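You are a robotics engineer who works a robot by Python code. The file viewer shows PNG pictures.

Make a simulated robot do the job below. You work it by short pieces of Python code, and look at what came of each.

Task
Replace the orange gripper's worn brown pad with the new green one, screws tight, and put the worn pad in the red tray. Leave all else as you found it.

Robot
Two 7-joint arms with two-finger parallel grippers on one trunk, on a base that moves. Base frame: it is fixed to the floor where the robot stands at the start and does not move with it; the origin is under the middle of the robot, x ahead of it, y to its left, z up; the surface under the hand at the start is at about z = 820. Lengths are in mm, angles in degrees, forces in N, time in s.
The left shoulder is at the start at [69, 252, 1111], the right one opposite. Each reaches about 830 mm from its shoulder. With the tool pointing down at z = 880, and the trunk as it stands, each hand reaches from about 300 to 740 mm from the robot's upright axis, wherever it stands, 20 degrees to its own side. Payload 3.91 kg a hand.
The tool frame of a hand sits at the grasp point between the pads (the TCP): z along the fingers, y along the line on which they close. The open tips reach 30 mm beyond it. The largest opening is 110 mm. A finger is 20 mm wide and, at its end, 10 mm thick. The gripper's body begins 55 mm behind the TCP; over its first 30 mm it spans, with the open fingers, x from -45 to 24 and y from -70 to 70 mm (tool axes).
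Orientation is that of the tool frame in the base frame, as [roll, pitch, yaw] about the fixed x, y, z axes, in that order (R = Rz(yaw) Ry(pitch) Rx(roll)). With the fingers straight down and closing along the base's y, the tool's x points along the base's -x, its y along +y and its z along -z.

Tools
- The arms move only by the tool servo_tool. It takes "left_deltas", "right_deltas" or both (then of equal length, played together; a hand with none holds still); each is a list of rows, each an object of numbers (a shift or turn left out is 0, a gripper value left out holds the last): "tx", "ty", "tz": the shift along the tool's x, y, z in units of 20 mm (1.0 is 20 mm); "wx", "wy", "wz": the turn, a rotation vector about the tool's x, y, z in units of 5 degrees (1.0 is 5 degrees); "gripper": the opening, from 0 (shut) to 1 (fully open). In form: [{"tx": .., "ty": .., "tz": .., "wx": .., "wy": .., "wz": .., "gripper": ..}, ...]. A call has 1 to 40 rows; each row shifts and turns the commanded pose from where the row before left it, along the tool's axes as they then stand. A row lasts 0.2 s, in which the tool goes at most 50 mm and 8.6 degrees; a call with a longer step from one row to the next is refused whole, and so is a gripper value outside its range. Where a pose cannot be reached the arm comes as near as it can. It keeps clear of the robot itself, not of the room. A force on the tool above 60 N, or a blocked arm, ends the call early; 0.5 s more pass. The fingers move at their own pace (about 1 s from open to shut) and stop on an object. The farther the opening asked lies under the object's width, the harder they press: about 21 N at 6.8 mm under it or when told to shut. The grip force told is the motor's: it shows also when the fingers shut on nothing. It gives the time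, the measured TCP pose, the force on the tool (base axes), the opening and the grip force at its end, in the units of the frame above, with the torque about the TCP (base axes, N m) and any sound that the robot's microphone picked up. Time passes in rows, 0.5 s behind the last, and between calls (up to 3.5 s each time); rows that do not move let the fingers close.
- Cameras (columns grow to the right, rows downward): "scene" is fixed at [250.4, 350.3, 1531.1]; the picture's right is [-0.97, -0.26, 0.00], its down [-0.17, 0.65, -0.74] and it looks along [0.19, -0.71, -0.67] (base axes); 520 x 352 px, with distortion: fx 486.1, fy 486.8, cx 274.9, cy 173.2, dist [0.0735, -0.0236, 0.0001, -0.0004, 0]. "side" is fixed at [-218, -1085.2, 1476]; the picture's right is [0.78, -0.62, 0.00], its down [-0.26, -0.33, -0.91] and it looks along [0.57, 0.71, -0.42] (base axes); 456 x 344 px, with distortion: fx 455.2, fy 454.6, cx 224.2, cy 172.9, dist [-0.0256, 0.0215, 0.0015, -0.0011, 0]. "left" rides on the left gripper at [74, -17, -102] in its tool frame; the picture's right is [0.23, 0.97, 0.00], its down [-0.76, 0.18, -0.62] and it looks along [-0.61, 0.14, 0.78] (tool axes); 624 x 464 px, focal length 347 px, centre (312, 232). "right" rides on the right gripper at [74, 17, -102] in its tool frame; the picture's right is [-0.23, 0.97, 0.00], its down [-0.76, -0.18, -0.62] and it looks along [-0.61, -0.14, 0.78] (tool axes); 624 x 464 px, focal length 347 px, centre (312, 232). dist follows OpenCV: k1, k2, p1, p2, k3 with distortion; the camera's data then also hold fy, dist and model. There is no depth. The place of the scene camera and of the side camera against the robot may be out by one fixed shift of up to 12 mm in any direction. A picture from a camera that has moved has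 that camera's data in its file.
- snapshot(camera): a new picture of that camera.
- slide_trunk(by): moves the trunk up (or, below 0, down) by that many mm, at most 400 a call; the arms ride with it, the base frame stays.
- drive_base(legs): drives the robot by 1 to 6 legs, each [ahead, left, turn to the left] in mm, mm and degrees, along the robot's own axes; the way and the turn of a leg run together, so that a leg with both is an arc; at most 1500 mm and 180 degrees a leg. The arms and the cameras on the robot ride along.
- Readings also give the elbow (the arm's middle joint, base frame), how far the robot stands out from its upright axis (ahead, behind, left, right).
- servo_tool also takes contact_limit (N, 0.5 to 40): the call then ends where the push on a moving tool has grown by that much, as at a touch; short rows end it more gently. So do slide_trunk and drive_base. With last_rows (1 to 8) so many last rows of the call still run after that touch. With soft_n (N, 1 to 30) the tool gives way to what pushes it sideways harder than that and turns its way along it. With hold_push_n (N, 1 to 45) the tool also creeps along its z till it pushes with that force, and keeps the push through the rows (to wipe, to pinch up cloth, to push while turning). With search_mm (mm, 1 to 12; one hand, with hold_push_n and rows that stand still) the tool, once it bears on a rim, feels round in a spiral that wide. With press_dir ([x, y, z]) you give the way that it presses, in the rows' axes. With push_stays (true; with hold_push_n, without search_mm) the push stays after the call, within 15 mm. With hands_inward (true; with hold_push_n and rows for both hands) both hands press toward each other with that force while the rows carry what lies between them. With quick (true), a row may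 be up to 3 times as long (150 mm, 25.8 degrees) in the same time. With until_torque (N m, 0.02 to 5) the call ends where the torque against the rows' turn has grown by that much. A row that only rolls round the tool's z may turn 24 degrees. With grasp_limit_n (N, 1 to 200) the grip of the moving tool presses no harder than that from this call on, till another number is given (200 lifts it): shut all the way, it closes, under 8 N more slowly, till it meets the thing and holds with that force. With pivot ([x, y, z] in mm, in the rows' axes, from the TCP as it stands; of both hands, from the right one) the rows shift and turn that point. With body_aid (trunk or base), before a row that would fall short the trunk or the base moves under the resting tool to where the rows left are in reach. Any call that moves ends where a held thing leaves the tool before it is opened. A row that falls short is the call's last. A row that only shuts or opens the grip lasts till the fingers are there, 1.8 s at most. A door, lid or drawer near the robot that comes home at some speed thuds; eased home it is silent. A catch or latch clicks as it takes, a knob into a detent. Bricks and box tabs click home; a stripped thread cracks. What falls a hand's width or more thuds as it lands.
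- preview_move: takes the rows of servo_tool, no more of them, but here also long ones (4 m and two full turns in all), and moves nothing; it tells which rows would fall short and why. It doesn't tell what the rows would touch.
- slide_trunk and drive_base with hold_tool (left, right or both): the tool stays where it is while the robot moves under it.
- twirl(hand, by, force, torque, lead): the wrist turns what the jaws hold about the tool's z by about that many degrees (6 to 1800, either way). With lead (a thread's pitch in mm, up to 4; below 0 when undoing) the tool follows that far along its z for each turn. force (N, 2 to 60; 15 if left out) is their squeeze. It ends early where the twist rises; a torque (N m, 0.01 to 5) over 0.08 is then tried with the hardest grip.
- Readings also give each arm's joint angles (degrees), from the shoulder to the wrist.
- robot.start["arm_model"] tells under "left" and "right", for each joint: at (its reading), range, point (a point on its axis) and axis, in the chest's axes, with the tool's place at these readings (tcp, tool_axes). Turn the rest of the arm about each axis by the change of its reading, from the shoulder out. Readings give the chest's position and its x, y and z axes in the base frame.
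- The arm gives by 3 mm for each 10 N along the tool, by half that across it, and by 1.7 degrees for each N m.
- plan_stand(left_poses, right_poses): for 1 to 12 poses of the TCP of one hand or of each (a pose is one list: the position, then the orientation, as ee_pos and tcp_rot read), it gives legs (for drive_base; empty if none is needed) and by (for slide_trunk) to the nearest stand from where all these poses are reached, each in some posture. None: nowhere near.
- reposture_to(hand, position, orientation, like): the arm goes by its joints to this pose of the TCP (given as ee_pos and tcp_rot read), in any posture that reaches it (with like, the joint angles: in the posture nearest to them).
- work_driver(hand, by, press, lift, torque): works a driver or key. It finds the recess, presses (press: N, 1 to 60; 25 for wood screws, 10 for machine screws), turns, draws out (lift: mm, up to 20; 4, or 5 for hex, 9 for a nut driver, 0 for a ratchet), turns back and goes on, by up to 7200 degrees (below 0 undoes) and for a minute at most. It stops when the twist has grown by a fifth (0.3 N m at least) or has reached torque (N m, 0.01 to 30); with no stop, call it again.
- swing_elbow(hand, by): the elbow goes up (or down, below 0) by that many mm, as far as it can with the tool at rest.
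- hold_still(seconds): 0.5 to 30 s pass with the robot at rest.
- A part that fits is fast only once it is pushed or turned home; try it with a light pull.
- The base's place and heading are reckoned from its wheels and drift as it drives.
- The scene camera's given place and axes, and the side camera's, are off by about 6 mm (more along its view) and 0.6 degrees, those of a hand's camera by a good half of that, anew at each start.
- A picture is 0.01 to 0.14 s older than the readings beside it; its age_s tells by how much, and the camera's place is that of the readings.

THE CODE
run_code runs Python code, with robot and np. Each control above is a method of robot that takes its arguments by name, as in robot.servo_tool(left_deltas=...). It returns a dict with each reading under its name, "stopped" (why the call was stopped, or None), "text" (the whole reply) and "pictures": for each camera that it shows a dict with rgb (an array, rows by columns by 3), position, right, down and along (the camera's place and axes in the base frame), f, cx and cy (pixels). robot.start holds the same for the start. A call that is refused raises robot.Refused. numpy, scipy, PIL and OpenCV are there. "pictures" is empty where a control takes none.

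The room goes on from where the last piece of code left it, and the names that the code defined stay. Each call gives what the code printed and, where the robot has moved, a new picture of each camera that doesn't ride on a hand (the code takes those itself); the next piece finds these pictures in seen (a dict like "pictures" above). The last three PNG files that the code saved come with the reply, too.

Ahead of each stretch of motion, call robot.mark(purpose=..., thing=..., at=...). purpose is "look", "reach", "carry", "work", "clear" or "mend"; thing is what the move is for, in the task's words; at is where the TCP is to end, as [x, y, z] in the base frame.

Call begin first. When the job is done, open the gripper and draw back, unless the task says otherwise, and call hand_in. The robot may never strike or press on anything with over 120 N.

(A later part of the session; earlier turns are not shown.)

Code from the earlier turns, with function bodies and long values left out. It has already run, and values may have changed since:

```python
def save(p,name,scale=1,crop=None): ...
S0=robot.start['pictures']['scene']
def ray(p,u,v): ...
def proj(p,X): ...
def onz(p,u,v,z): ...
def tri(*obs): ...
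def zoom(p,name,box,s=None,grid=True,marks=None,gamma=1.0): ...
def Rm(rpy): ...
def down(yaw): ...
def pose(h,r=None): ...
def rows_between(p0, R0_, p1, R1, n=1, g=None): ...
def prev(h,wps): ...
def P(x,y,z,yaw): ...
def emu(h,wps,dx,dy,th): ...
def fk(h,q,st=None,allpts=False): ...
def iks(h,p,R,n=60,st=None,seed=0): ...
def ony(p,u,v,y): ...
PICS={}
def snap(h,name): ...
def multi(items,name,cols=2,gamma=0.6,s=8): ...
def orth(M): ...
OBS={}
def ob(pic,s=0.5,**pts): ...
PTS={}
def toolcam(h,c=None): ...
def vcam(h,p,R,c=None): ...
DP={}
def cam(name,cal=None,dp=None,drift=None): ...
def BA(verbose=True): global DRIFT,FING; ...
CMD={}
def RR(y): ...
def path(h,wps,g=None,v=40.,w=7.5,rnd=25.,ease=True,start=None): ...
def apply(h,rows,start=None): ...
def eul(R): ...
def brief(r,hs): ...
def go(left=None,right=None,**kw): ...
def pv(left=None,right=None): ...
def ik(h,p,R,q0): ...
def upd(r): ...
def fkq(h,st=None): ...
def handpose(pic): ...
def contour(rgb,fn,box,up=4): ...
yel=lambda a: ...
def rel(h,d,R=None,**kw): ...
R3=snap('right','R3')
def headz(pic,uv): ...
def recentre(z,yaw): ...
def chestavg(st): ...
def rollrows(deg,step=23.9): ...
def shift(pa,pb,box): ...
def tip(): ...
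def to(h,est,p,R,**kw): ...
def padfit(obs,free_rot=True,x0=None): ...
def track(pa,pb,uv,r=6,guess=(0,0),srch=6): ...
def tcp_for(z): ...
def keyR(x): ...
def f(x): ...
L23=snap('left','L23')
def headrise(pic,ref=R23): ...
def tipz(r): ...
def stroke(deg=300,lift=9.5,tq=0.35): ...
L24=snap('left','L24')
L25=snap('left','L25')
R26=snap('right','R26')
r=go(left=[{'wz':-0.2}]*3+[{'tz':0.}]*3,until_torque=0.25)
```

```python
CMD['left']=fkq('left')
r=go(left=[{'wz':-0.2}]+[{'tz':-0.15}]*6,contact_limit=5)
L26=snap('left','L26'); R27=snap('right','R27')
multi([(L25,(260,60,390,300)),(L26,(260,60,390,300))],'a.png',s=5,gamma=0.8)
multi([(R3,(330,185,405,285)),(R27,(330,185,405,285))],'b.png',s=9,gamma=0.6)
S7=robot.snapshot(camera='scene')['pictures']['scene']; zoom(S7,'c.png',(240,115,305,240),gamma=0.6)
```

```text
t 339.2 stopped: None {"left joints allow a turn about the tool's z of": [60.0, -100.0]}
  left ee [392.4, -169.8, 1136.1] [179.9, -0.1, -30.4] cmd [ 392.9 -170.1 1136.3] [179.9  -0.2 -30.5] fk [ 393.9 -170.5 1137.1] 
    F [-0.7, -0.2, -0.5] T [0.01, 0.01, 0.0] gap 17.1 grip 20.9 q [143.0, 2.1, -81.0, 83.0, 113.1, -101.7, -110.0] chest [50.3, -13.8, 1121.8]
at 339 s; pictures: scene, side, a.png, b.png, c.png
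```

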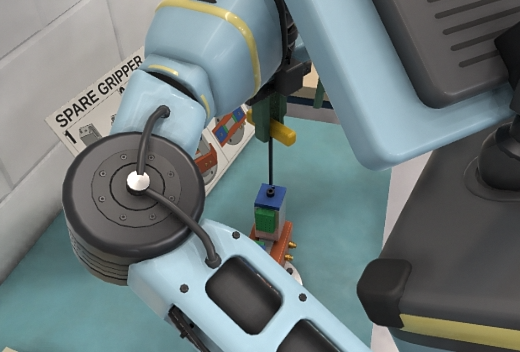

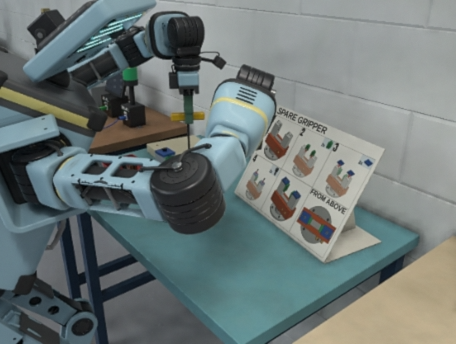

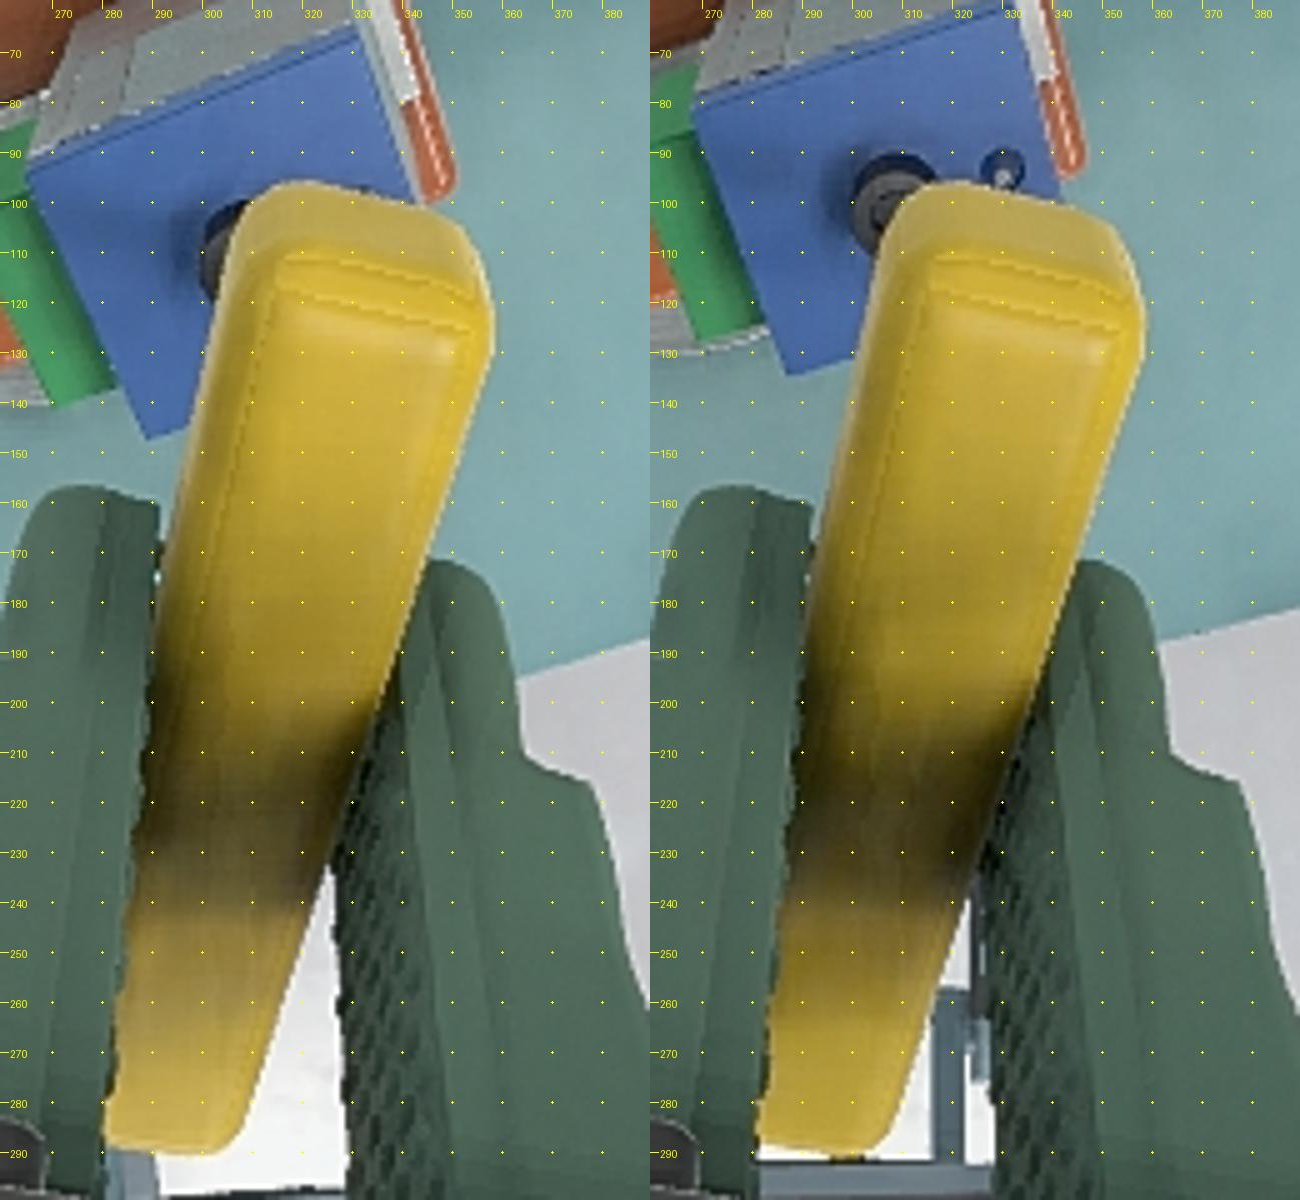

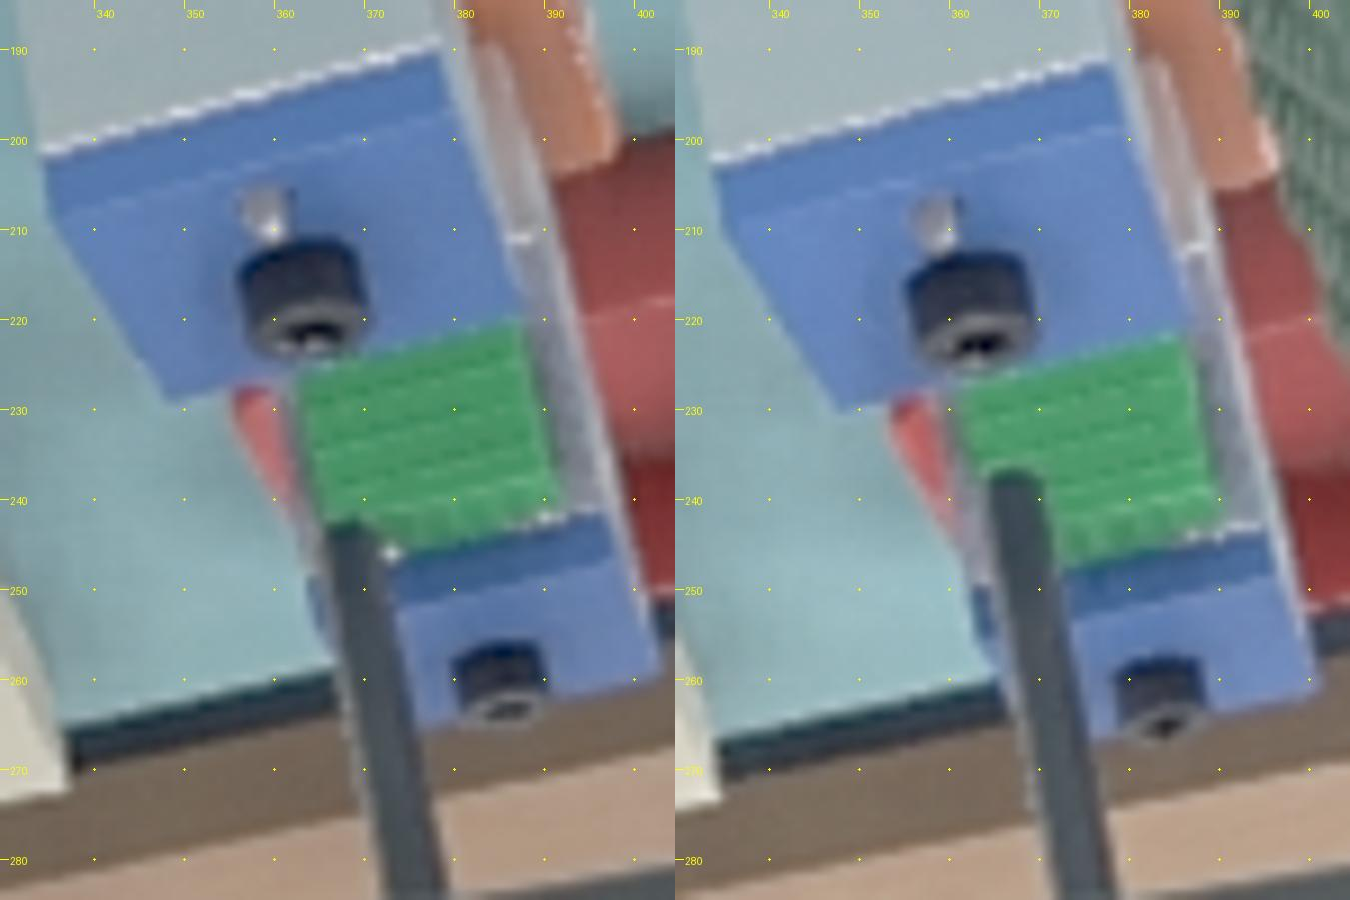

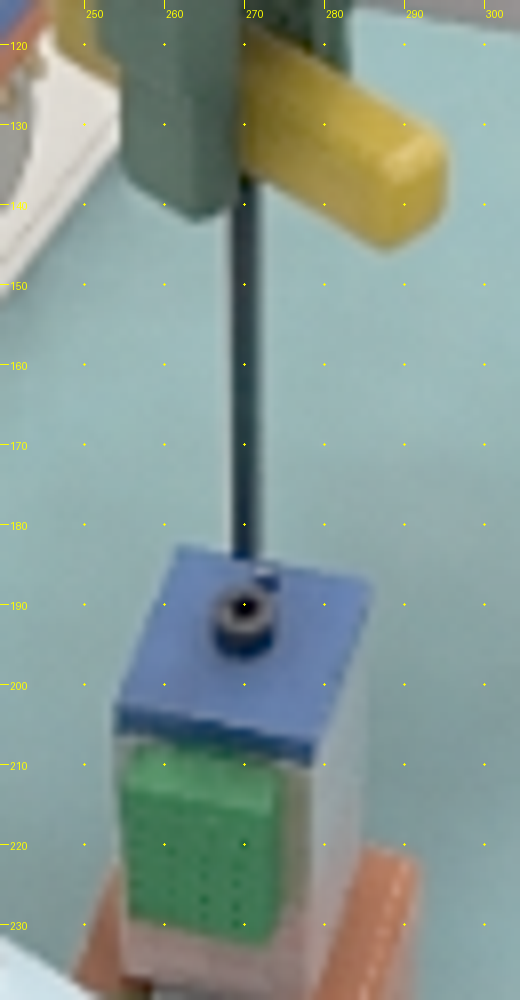

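```python
multi([(L25,(255,55,360,155)),(L26,(255,45,360,145))],'a.png',s=7,gamma=0.7)
o={}
for k in('b1','b2','b3','sg','c1','c2','h1','g4','sb'):
    o[k],s=track(R3,R27,OBS[('R3',k)][:2],r=4,guess=(-1,1),srch=4); print(k,(o[k]-OBS[('R3',k)][:2]).round(2),s)
```

```text
b1 [-0.67  1.33] 0.97
b2 [-0.17  1.33] 0.99
b3 [-0.67  1.  ] 0.98
sg [-2.    1.67] 0.92
c1 [-0.67  1.5 ] 0.96
c2 [-0.5  1. ] 0.99
h1 [-1.5   2.17] 0.96
g4 [-2.    1.83] 0.99
sb [-1.33  1.5 ] 0.9
at 339 s; pictures: a.png
```

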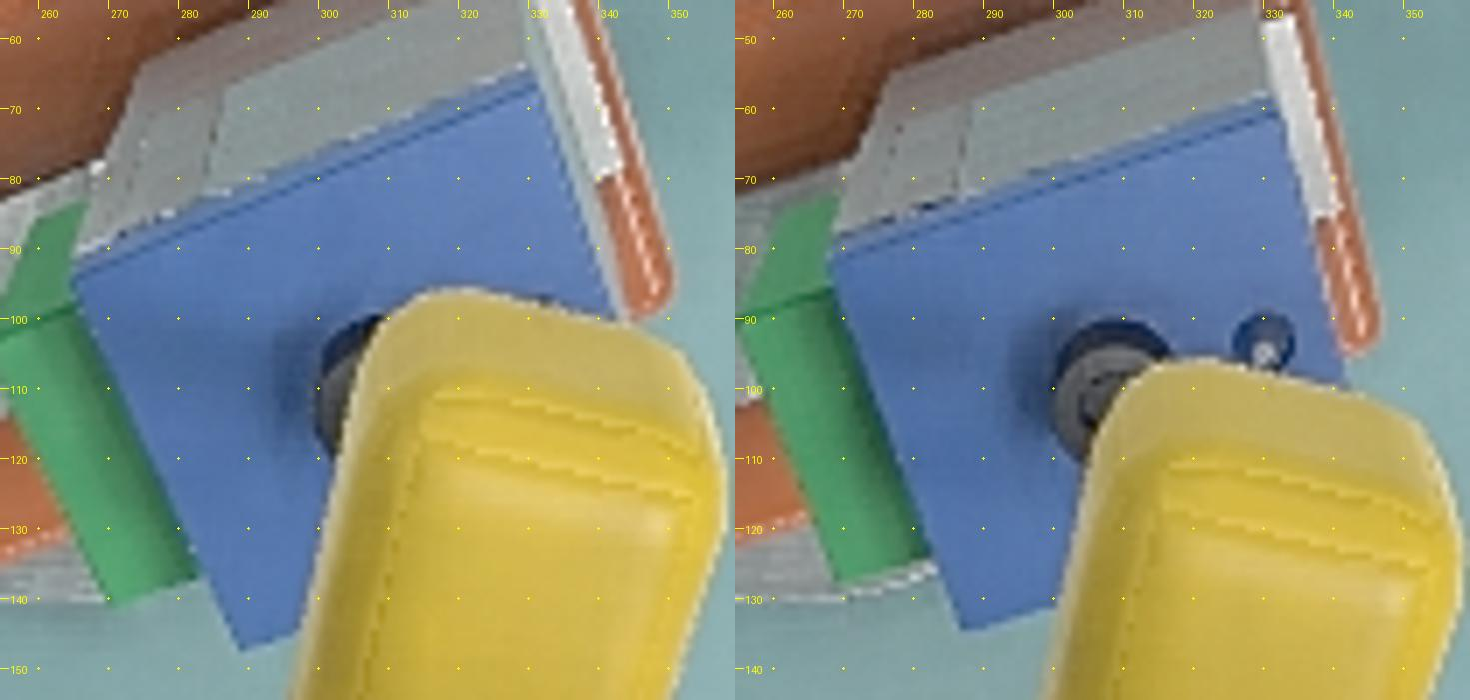

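```python
PICS['S7']=dict(S7,hand='scene')
ob('R27',B1=o['b1'],B2=o['b2'],B3=o['b3'],sg=o['sg'],h1=o['h1'],g4=o['g4'],sb=o['sb'],tip3=(367.0,237.8))
ob('L25',B3=(264.4,94.2),B2=(331.3,66.3),B4=(288.8,147.8)); ob('L25',1.0,sb=(308.7,112.6))
ob('L26',B3=(267.7,81.3),B2=(332,60),B4=(286.8,134.8),sb=(308.6,102))
ob('S7',0.6,sb=(269.7,190.7)); ob('S7',0.8,tip3=(270.1,183.7))
BA(False)
c=cam('L25'); t25=c['R'].T@(np.r_[PTS['sb'][:2],989]-c['tcp']); print('L25',t25)
c=cam('L26'); t26=c['R'].T@(PTS['tip3']-c['tcp']); print('L26',t26,PTS['tip3'],PTS['sb'],c['tcp'])
o_,d_=ray(cam('R27'),367,237.8); print(o_+d_*(PTS['sb'][1]-o_[1])/d_[1])
print({k:(PTS[k]-PTS[k.lower()]).round(1) for k in('B1','B2','B3','B4')})
C26=contour(L26['rgb'],yel,(270,85,370,296))
print(PTS['key'])
```

```text
L25 [ -1.31471209   0.32919011 127.09501495]
L26 [-2.42720911e+00 -5.61006677e-02  1.26981848e+02] [ 391.35473234 -168.90163205 1010.5115712 ] [ 392.25635116 -169.23445963  994.94587133] [ 393.05947286 -169.77116242 1137.50220874]
[ 391.28503241 -169.23445963 1010.65380992]
{'B1': array([-0.1,  0.1, -0.1]), 'B2': array([-0.3, -0.1,  0.2]), 'B3': array([-0.5,  0.1, -0. ]), 'B4': array([-0.7,  0.5, -0.1])}
[696.91573263 142.60264446 849.38964028]
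at 339 s; pictures: none, as the robot has not moved
```

```python
TIP=np.array([-1.9,0.1,127.0]); HOLE=PTS['key'].copy()
c=cam('L26'); CMD['left']=(c['tcp'].copy(),c['R'].copy()); p=CMD['left'][0]
R=down(82); e=np.r_[HOLE[:2],862]-R@TIP
robot.mark(purpose='carry',thing='hex key',at=(e-[0,0,38]).tolist())
rows=path('left',[(p+[25,15,10],-22),([540,-20,1140],30),(e+[-8,-8,55],80),(e,82)],rnd=20,v=34)
pv(left=rows); go(left=rows)
L27=snap('left','L27'); c=cam('L27'); print(c['tcp'],eul(c['R']),c['tcp']+c['R']@TIP)
zoom(L27,'a.png',(280,75,340,135),gamma=0.8,marks=proj(c,[HOLE,c['tcp']+c['R']@TIP]))
save(L27,'b.png',1.5)
```

```text
preview: every row is in reach
t 343.3 stopped: None {"left joints allow a turn about the tool's z of": [110.0, -230.0]}
  left ee [695.0, 146.4, 986.2] [-179.5, -0.5, 82.3] cmd [697.1 144.5 989. ] [180.   0.  82.] fk [695.8 146.1 986.3] 
    F [-0.1, 0.8, -1.0] T [0.0, -0.01, 0.03] gap 17.1 grip 21.2 q [132.8, 37.4, -102.9, 64.7, 101.4, -91.1, -56.3] chest [50.6, -13.5, 1117.3]
[695.35758004 146.18656265 986.73277521] [-179.65272187   -0.52075419   82.29899241] [694.59393605 145.5373726  859.72247878]
at 343 s; pictures: scene, side, a.png, b.png
```

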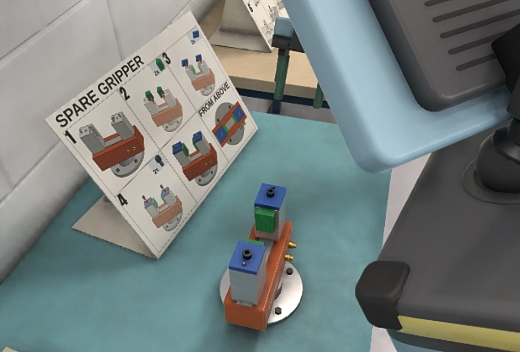

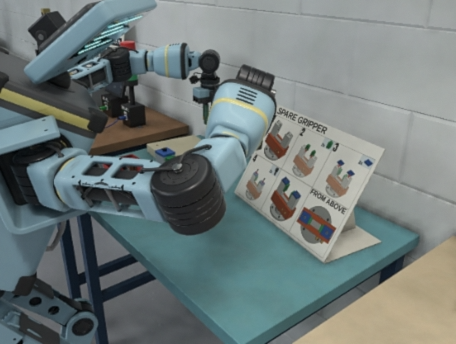

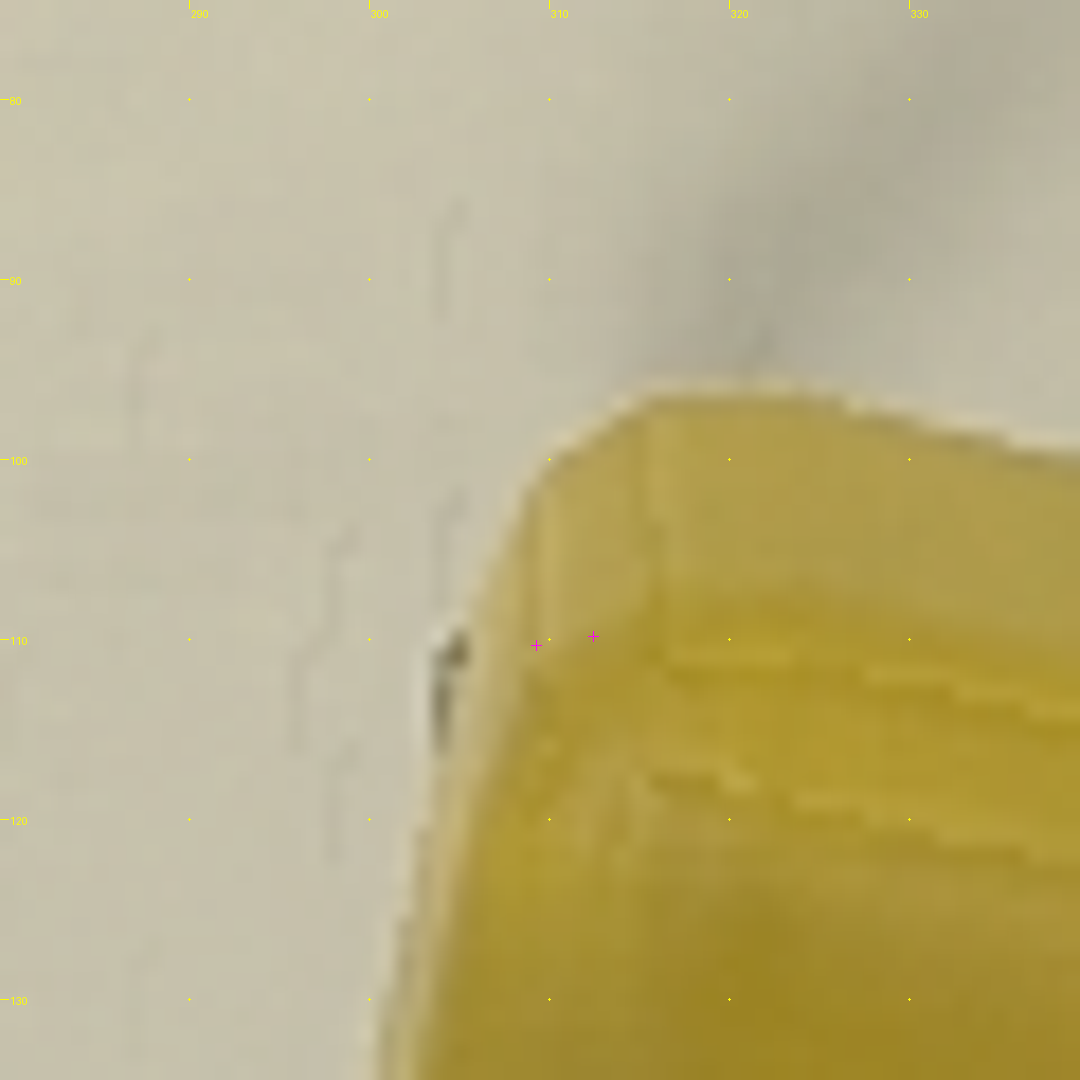

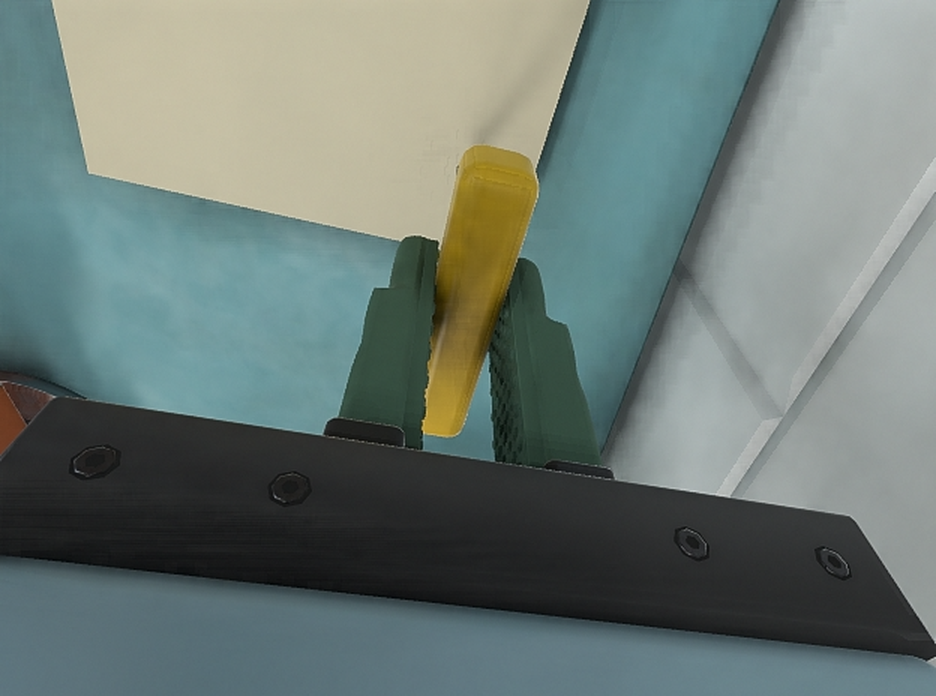

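```python
def edgepts(pic,a,b,n=14,w=4):
    g=pic['rgb'].astype(np.float32); g=g[...,0]
    from scipy.ndimage import map_coordinates
    a,b=np.array(a,float),np.array(b,float); t=(b-a)/np.linalg.norm(b-a); nn=np.array([-t[1],t[0]]); out=[]
    for s in np.linspace(0,1,n):
        q=a+s*(b-a); ss=np.linspace(-w,w,8*w+1)
        pr=np.mean([map_coordinates(g,[q[1]+ss*nn[1]+k*t[1],q[0]+ss*nn[0]+k*t[0]],order=1) for k in(-2,-1,0,1,2)],0)
        d=np.abs(np.gradient(pr))**2; out.append(q+nn*(d@ss)/d.sum())
    return np.array(out)
def line(P_):
    m=P_.mean(0); d=np.linalg.svd(P_-m)[2][0]; return m,d
def inter(l1,l2):
    t=np.linalg.solve(np.c_[l1[1],-l2[1]],l2[0]-l1[0]); return l1[0]+t[0]*l1[1]
def corners(pic,c):
    k1,k2,k3,k4=[proj(c,PTS[k]) for k in('k1','k2','k3','k4')]
    pj=lambda A,B,s:proj(c,PTS[A]+s*(PTS[B]-PTS[A]))
    l12=line(edgepts(pic,pj('k1','k2',.05),pj('k1','k2',.68))); l24=line(edgepts(pic,pj('k2','k4',.24),pj('k2','k4',.43))); l13=line(edgepts(pic,pj('k1','k3',.03),pj('k1','k3',.25)))
    return inter(l12,l13),inter(l12,l24),k1,k2
for n in('L27','L10','L20','L9'):
    c=cam(n); a,b,k1,k2=corners(PICS[n],c); print(n,a.round(1),b.round(1),(a-k1).round(1),(b-k2).round(1), 'hole pred',proj(c,HOLE).round(1))
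    ob(n,0.5,k1=a,k2=b)
ob('L10',0.6,key=(311.1,114.2))
BA(False); HOLE=PTS['key'].copy()
c=cam('L27'); print(HOLE,c['tcp'],eul(c['R']),c['tcp']+c['R']@TIP,DP['L27'],proj(c,HOLE))
```

```text
L27 [ 58.4 115. ] [336.7 175.6] [-1.5 -1.2] [0.5 0.6] hole pred [312.4 109.8]
L10 [ 33.6 122.7] [338. 185.] [-0.8 -0.4] [-0.1  0.9] hole pred [311.7 114. ]
L20 [ 54.7 111. ] [333.1 168.2] [ 0.2 -0.6] [0.6 0.7] hole pred [307.3 101.5]
L9 [ 36.9 117.8] [331.2 178.8] [-1.3 -0.3] [0.5 1.3] hole pred [304.7 109.5]
[696.78026826 142.7391981  849.58516149] [695.38628662 145.94650331 986.48162862] [-179.66393913   -0.51199941   82.32510817] [694.64498765 145.27441254 859.47131893] [ 0.02870658 -0.24005934 -0.25114659 -0.01017665 -0.00994478  0.02601467] [312.21215513 109.42001403]
at 343 s; pictures: none, as the robot has not moved
```

```python
TIP=np.array([-2.2,-0.1,127.0])
CMD['left']=(c['tcp'].copy(),c['R'].copy())
R=down(82)
rows=path('left',[(np.r_[HOLE[:2],854]-R@TIP,R)],v=3,ease=False); st=apply('left',rows)
rows+=path('left',[(np.r_[HOLE[:2],822.5]-R@TIP,R)],start=st,v=4,ease=False)
r=go(left=rows,contact_limit=3.5)
print(tip())
L28=snap('left','L28'); c=cam('L28')
zoom(L28,'a.png',(280,85,340,145),gamma=0.8,marks=proj(c,[HOLE,c['tcp']+c['R']@TIP]))
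```

```text
t 345.6 stopped: None {"left joints allow a turn about the tool's z of": [110.0, -230.0]}
  left ee [695.8, 144.6, 949.6] [-179.9, 0.2, 81.8] cmd [697.2 144.9 949.5] [180.   0.  82.] fk [696.2 144.3 948.7] 
    F [0.7, 0.0, -0.1] T [-0.02, -0.02, -0.02] gap 17.1 grip 21.1 q [129.1, 38.0, -103.6, 65.7, 100.5, -86.6, -56.5] chest [49.4, -14.1, 1118.7]
[695.8 142.5 822.1]
at 346 s; pictures: scene, side, a.png
```

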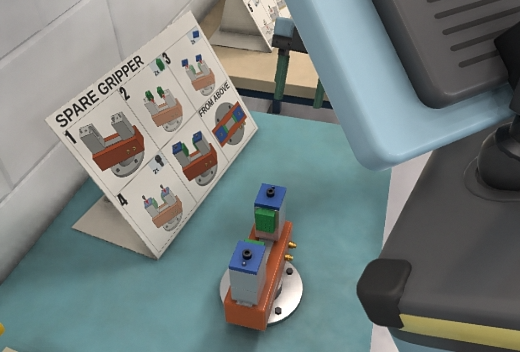

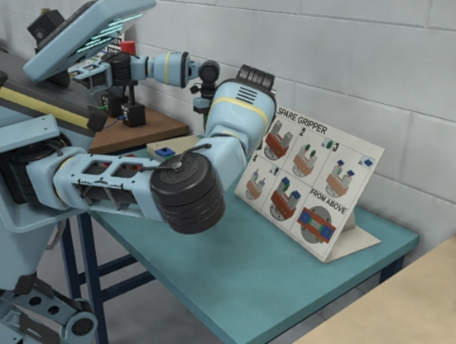

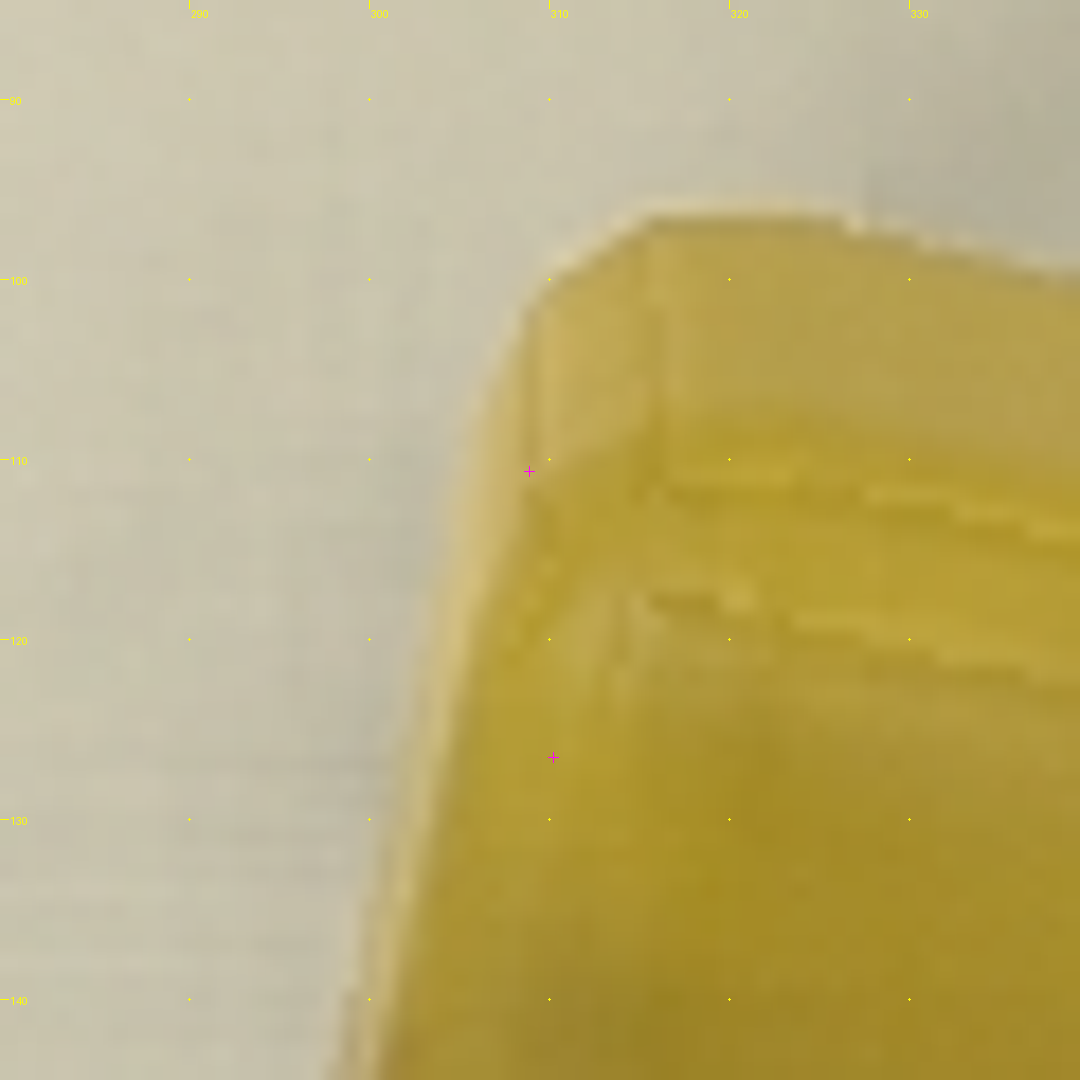

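```python
robot.mark(purpose='clear',thing='hex key',at=[480,160,1090])
go(left=[{'gripper':48/110}])
CMD['left']=fkq('left'); p=CMD['left'][0]
rows=path('left',[(p+[0,0,70],82),([480,160,1090],150)],rnd=25,v=36)
for i,x in enumerate(rows):
    if i>=2: x['gripper']=1.0
pv(left=rows)
go(left=rows,right=[{'gripper':1.0}]+[{'tx':0.}]*(len(rows)-1))
L29=snap('left','L29'); R28=snap('right','R28')
S8=robot.snapshot(camera='scene')['pictures']['scene']; D8=robot.snapshot(camera='side')['pictures']['side']
save(L29,'a.png',2); save(R28,'b.png',2)
multi([(S0,(210,170,315,335)),(S8,(210,170,315,335))],'c.png',s=6,gamma=0.75)
```

```text
t 346.4 stopped: None {"left joints allow a turn about the tool's z of": [110.0, -230.0]}
  left ee [697.7, 145.9, 949.8] [-179.9, 0.2, 81.8] cmd [697.2 144.9 949.5] [180.   0.  82.] fk [697.  144.4 949.1] 
    F [-0.2, 1.1, -0.6] T [-0.03, 0.02, 0.03] gap 48.5 grip 0.1 q [129.1, 37.9, -103.6, 65.4, 100.5, -86.6, -56.7] chest [49.3, -14.2, 1118.7]
preview: every row is in reach
t 349.4 stopped: None {"left joints allow a turn about the tool's z of": [220.0, -130.0], "right joints allow a turn about the tool's z of": [230.0, -130.0]}
  left ee [480.3, 161.2, 1089.0] [-179.8, 0.4, 150.0] cmd [ 480.  160. 1090.] [180.   0. 150.] fk [ 480.7  161.6 1089.7] 
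    F [-0.6, -0.2, -0.4] T [0.01, 0.01, 0.02] gap 109.5 grip 0.1 q [155.3, 58.5, -102.5, 115.8, 114.7, -98.3, 42.4] chest [50.3, -12.3, 1118.6]
  right ee [385.0, -344.3, 1077.3] [-180.0, 25.9, -97.7] cmd [ 385. -345. 1078.] [-180.   26.  -98.] fk [ 385.9 -344.2 1078.9] 
    F [-0.1, 0.2, 0.2] T [0.0, -0.04, -0.01] gap 110.2 grip 0.0 q [129.2, 58.2, -78.2, 106.2, 119.9, -89.6, -44.4] chest [50.3, -12.3, 1118.6]
at 349 s; pictures: scene, side, a.png, b.png, c.png
```

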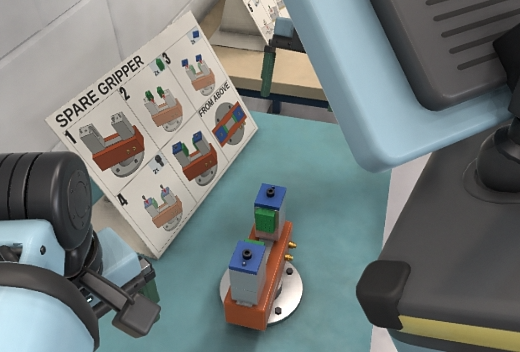

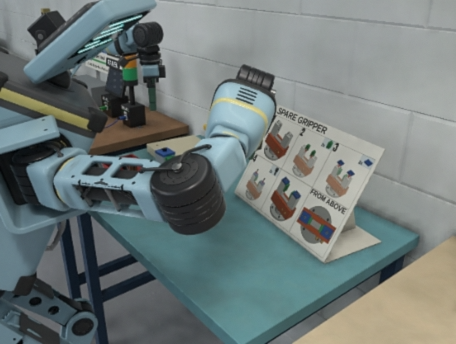

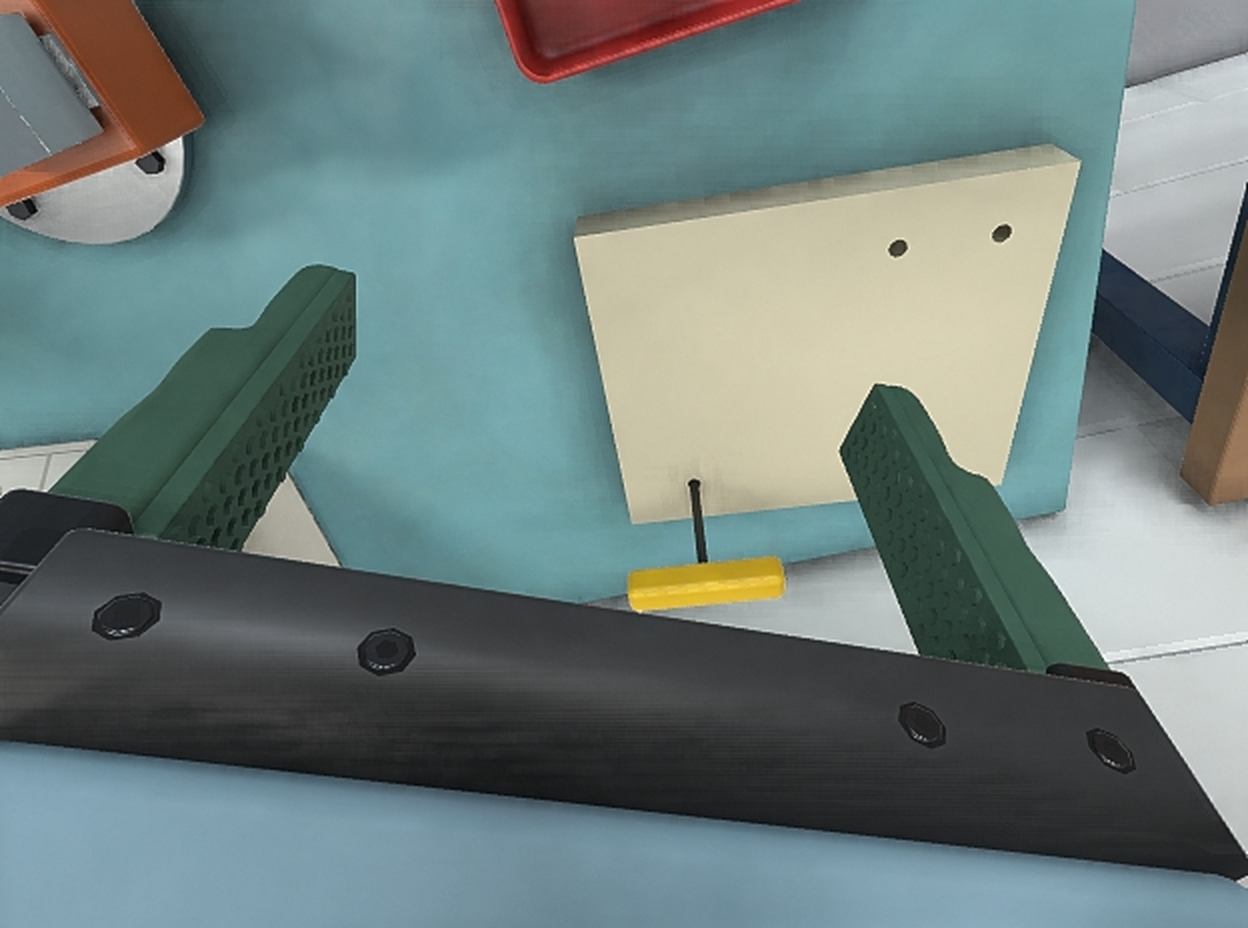

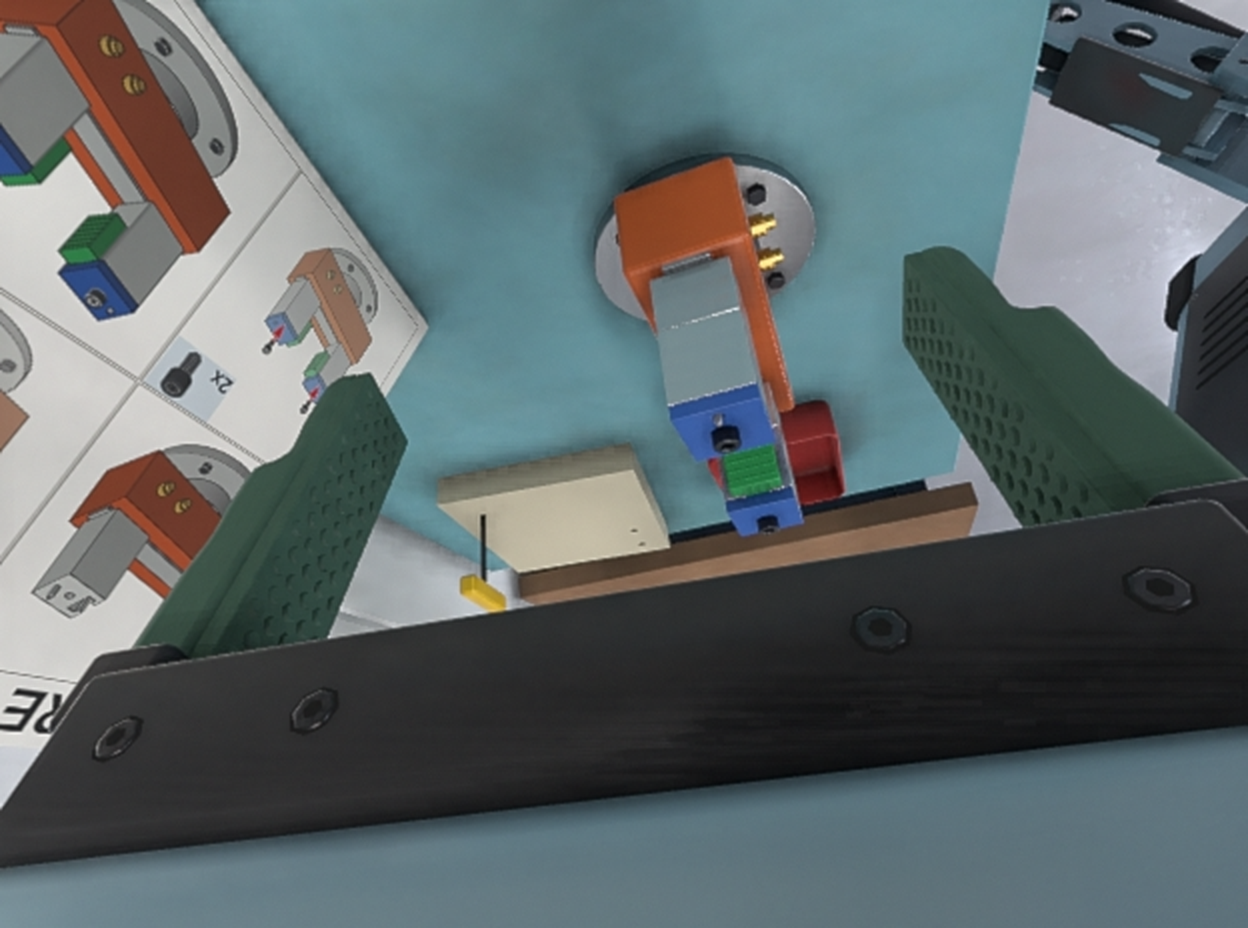

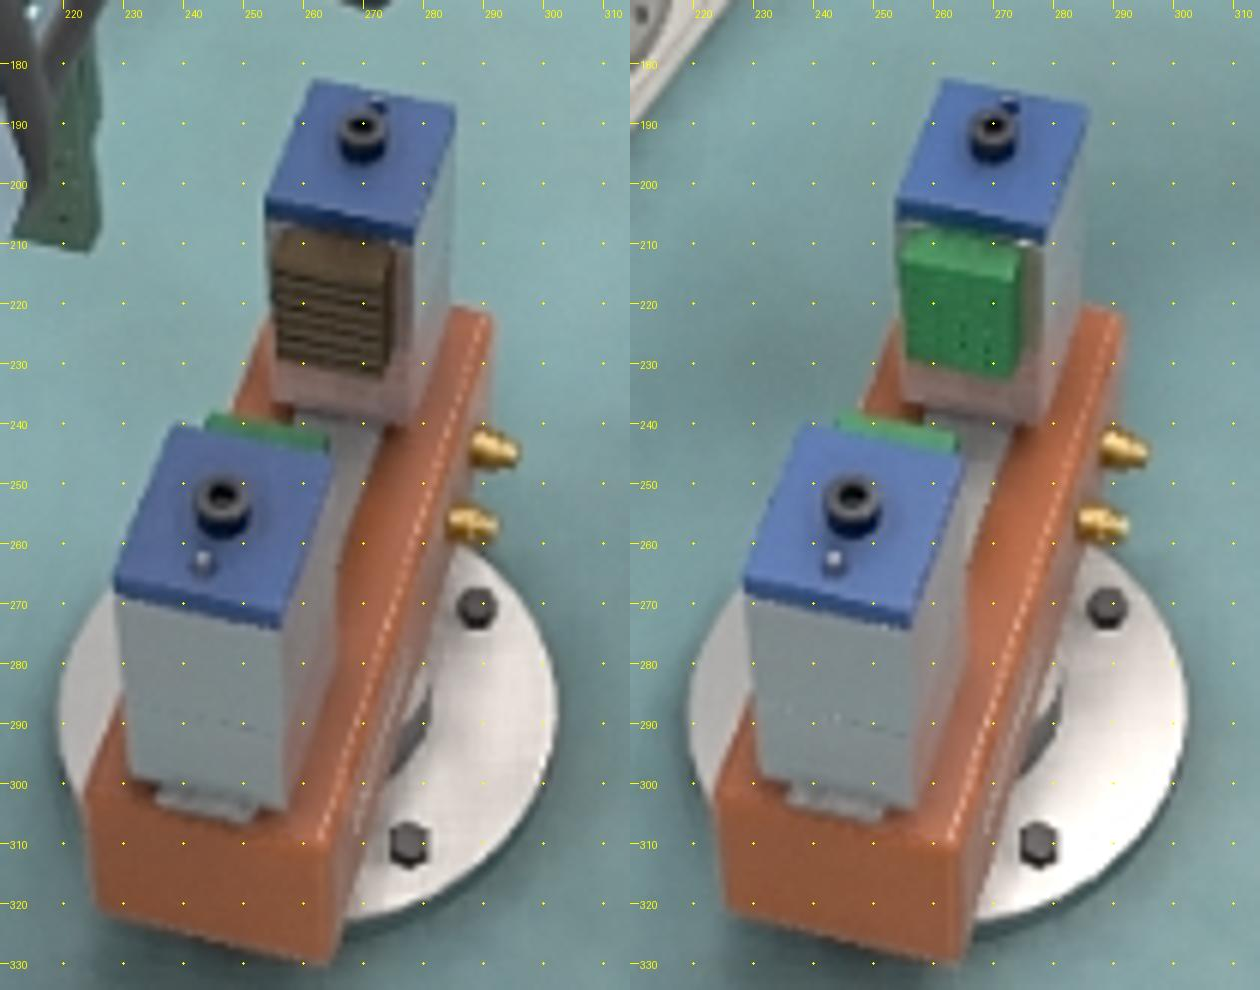

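Request:
hand_in()

```text
Handed in.
```

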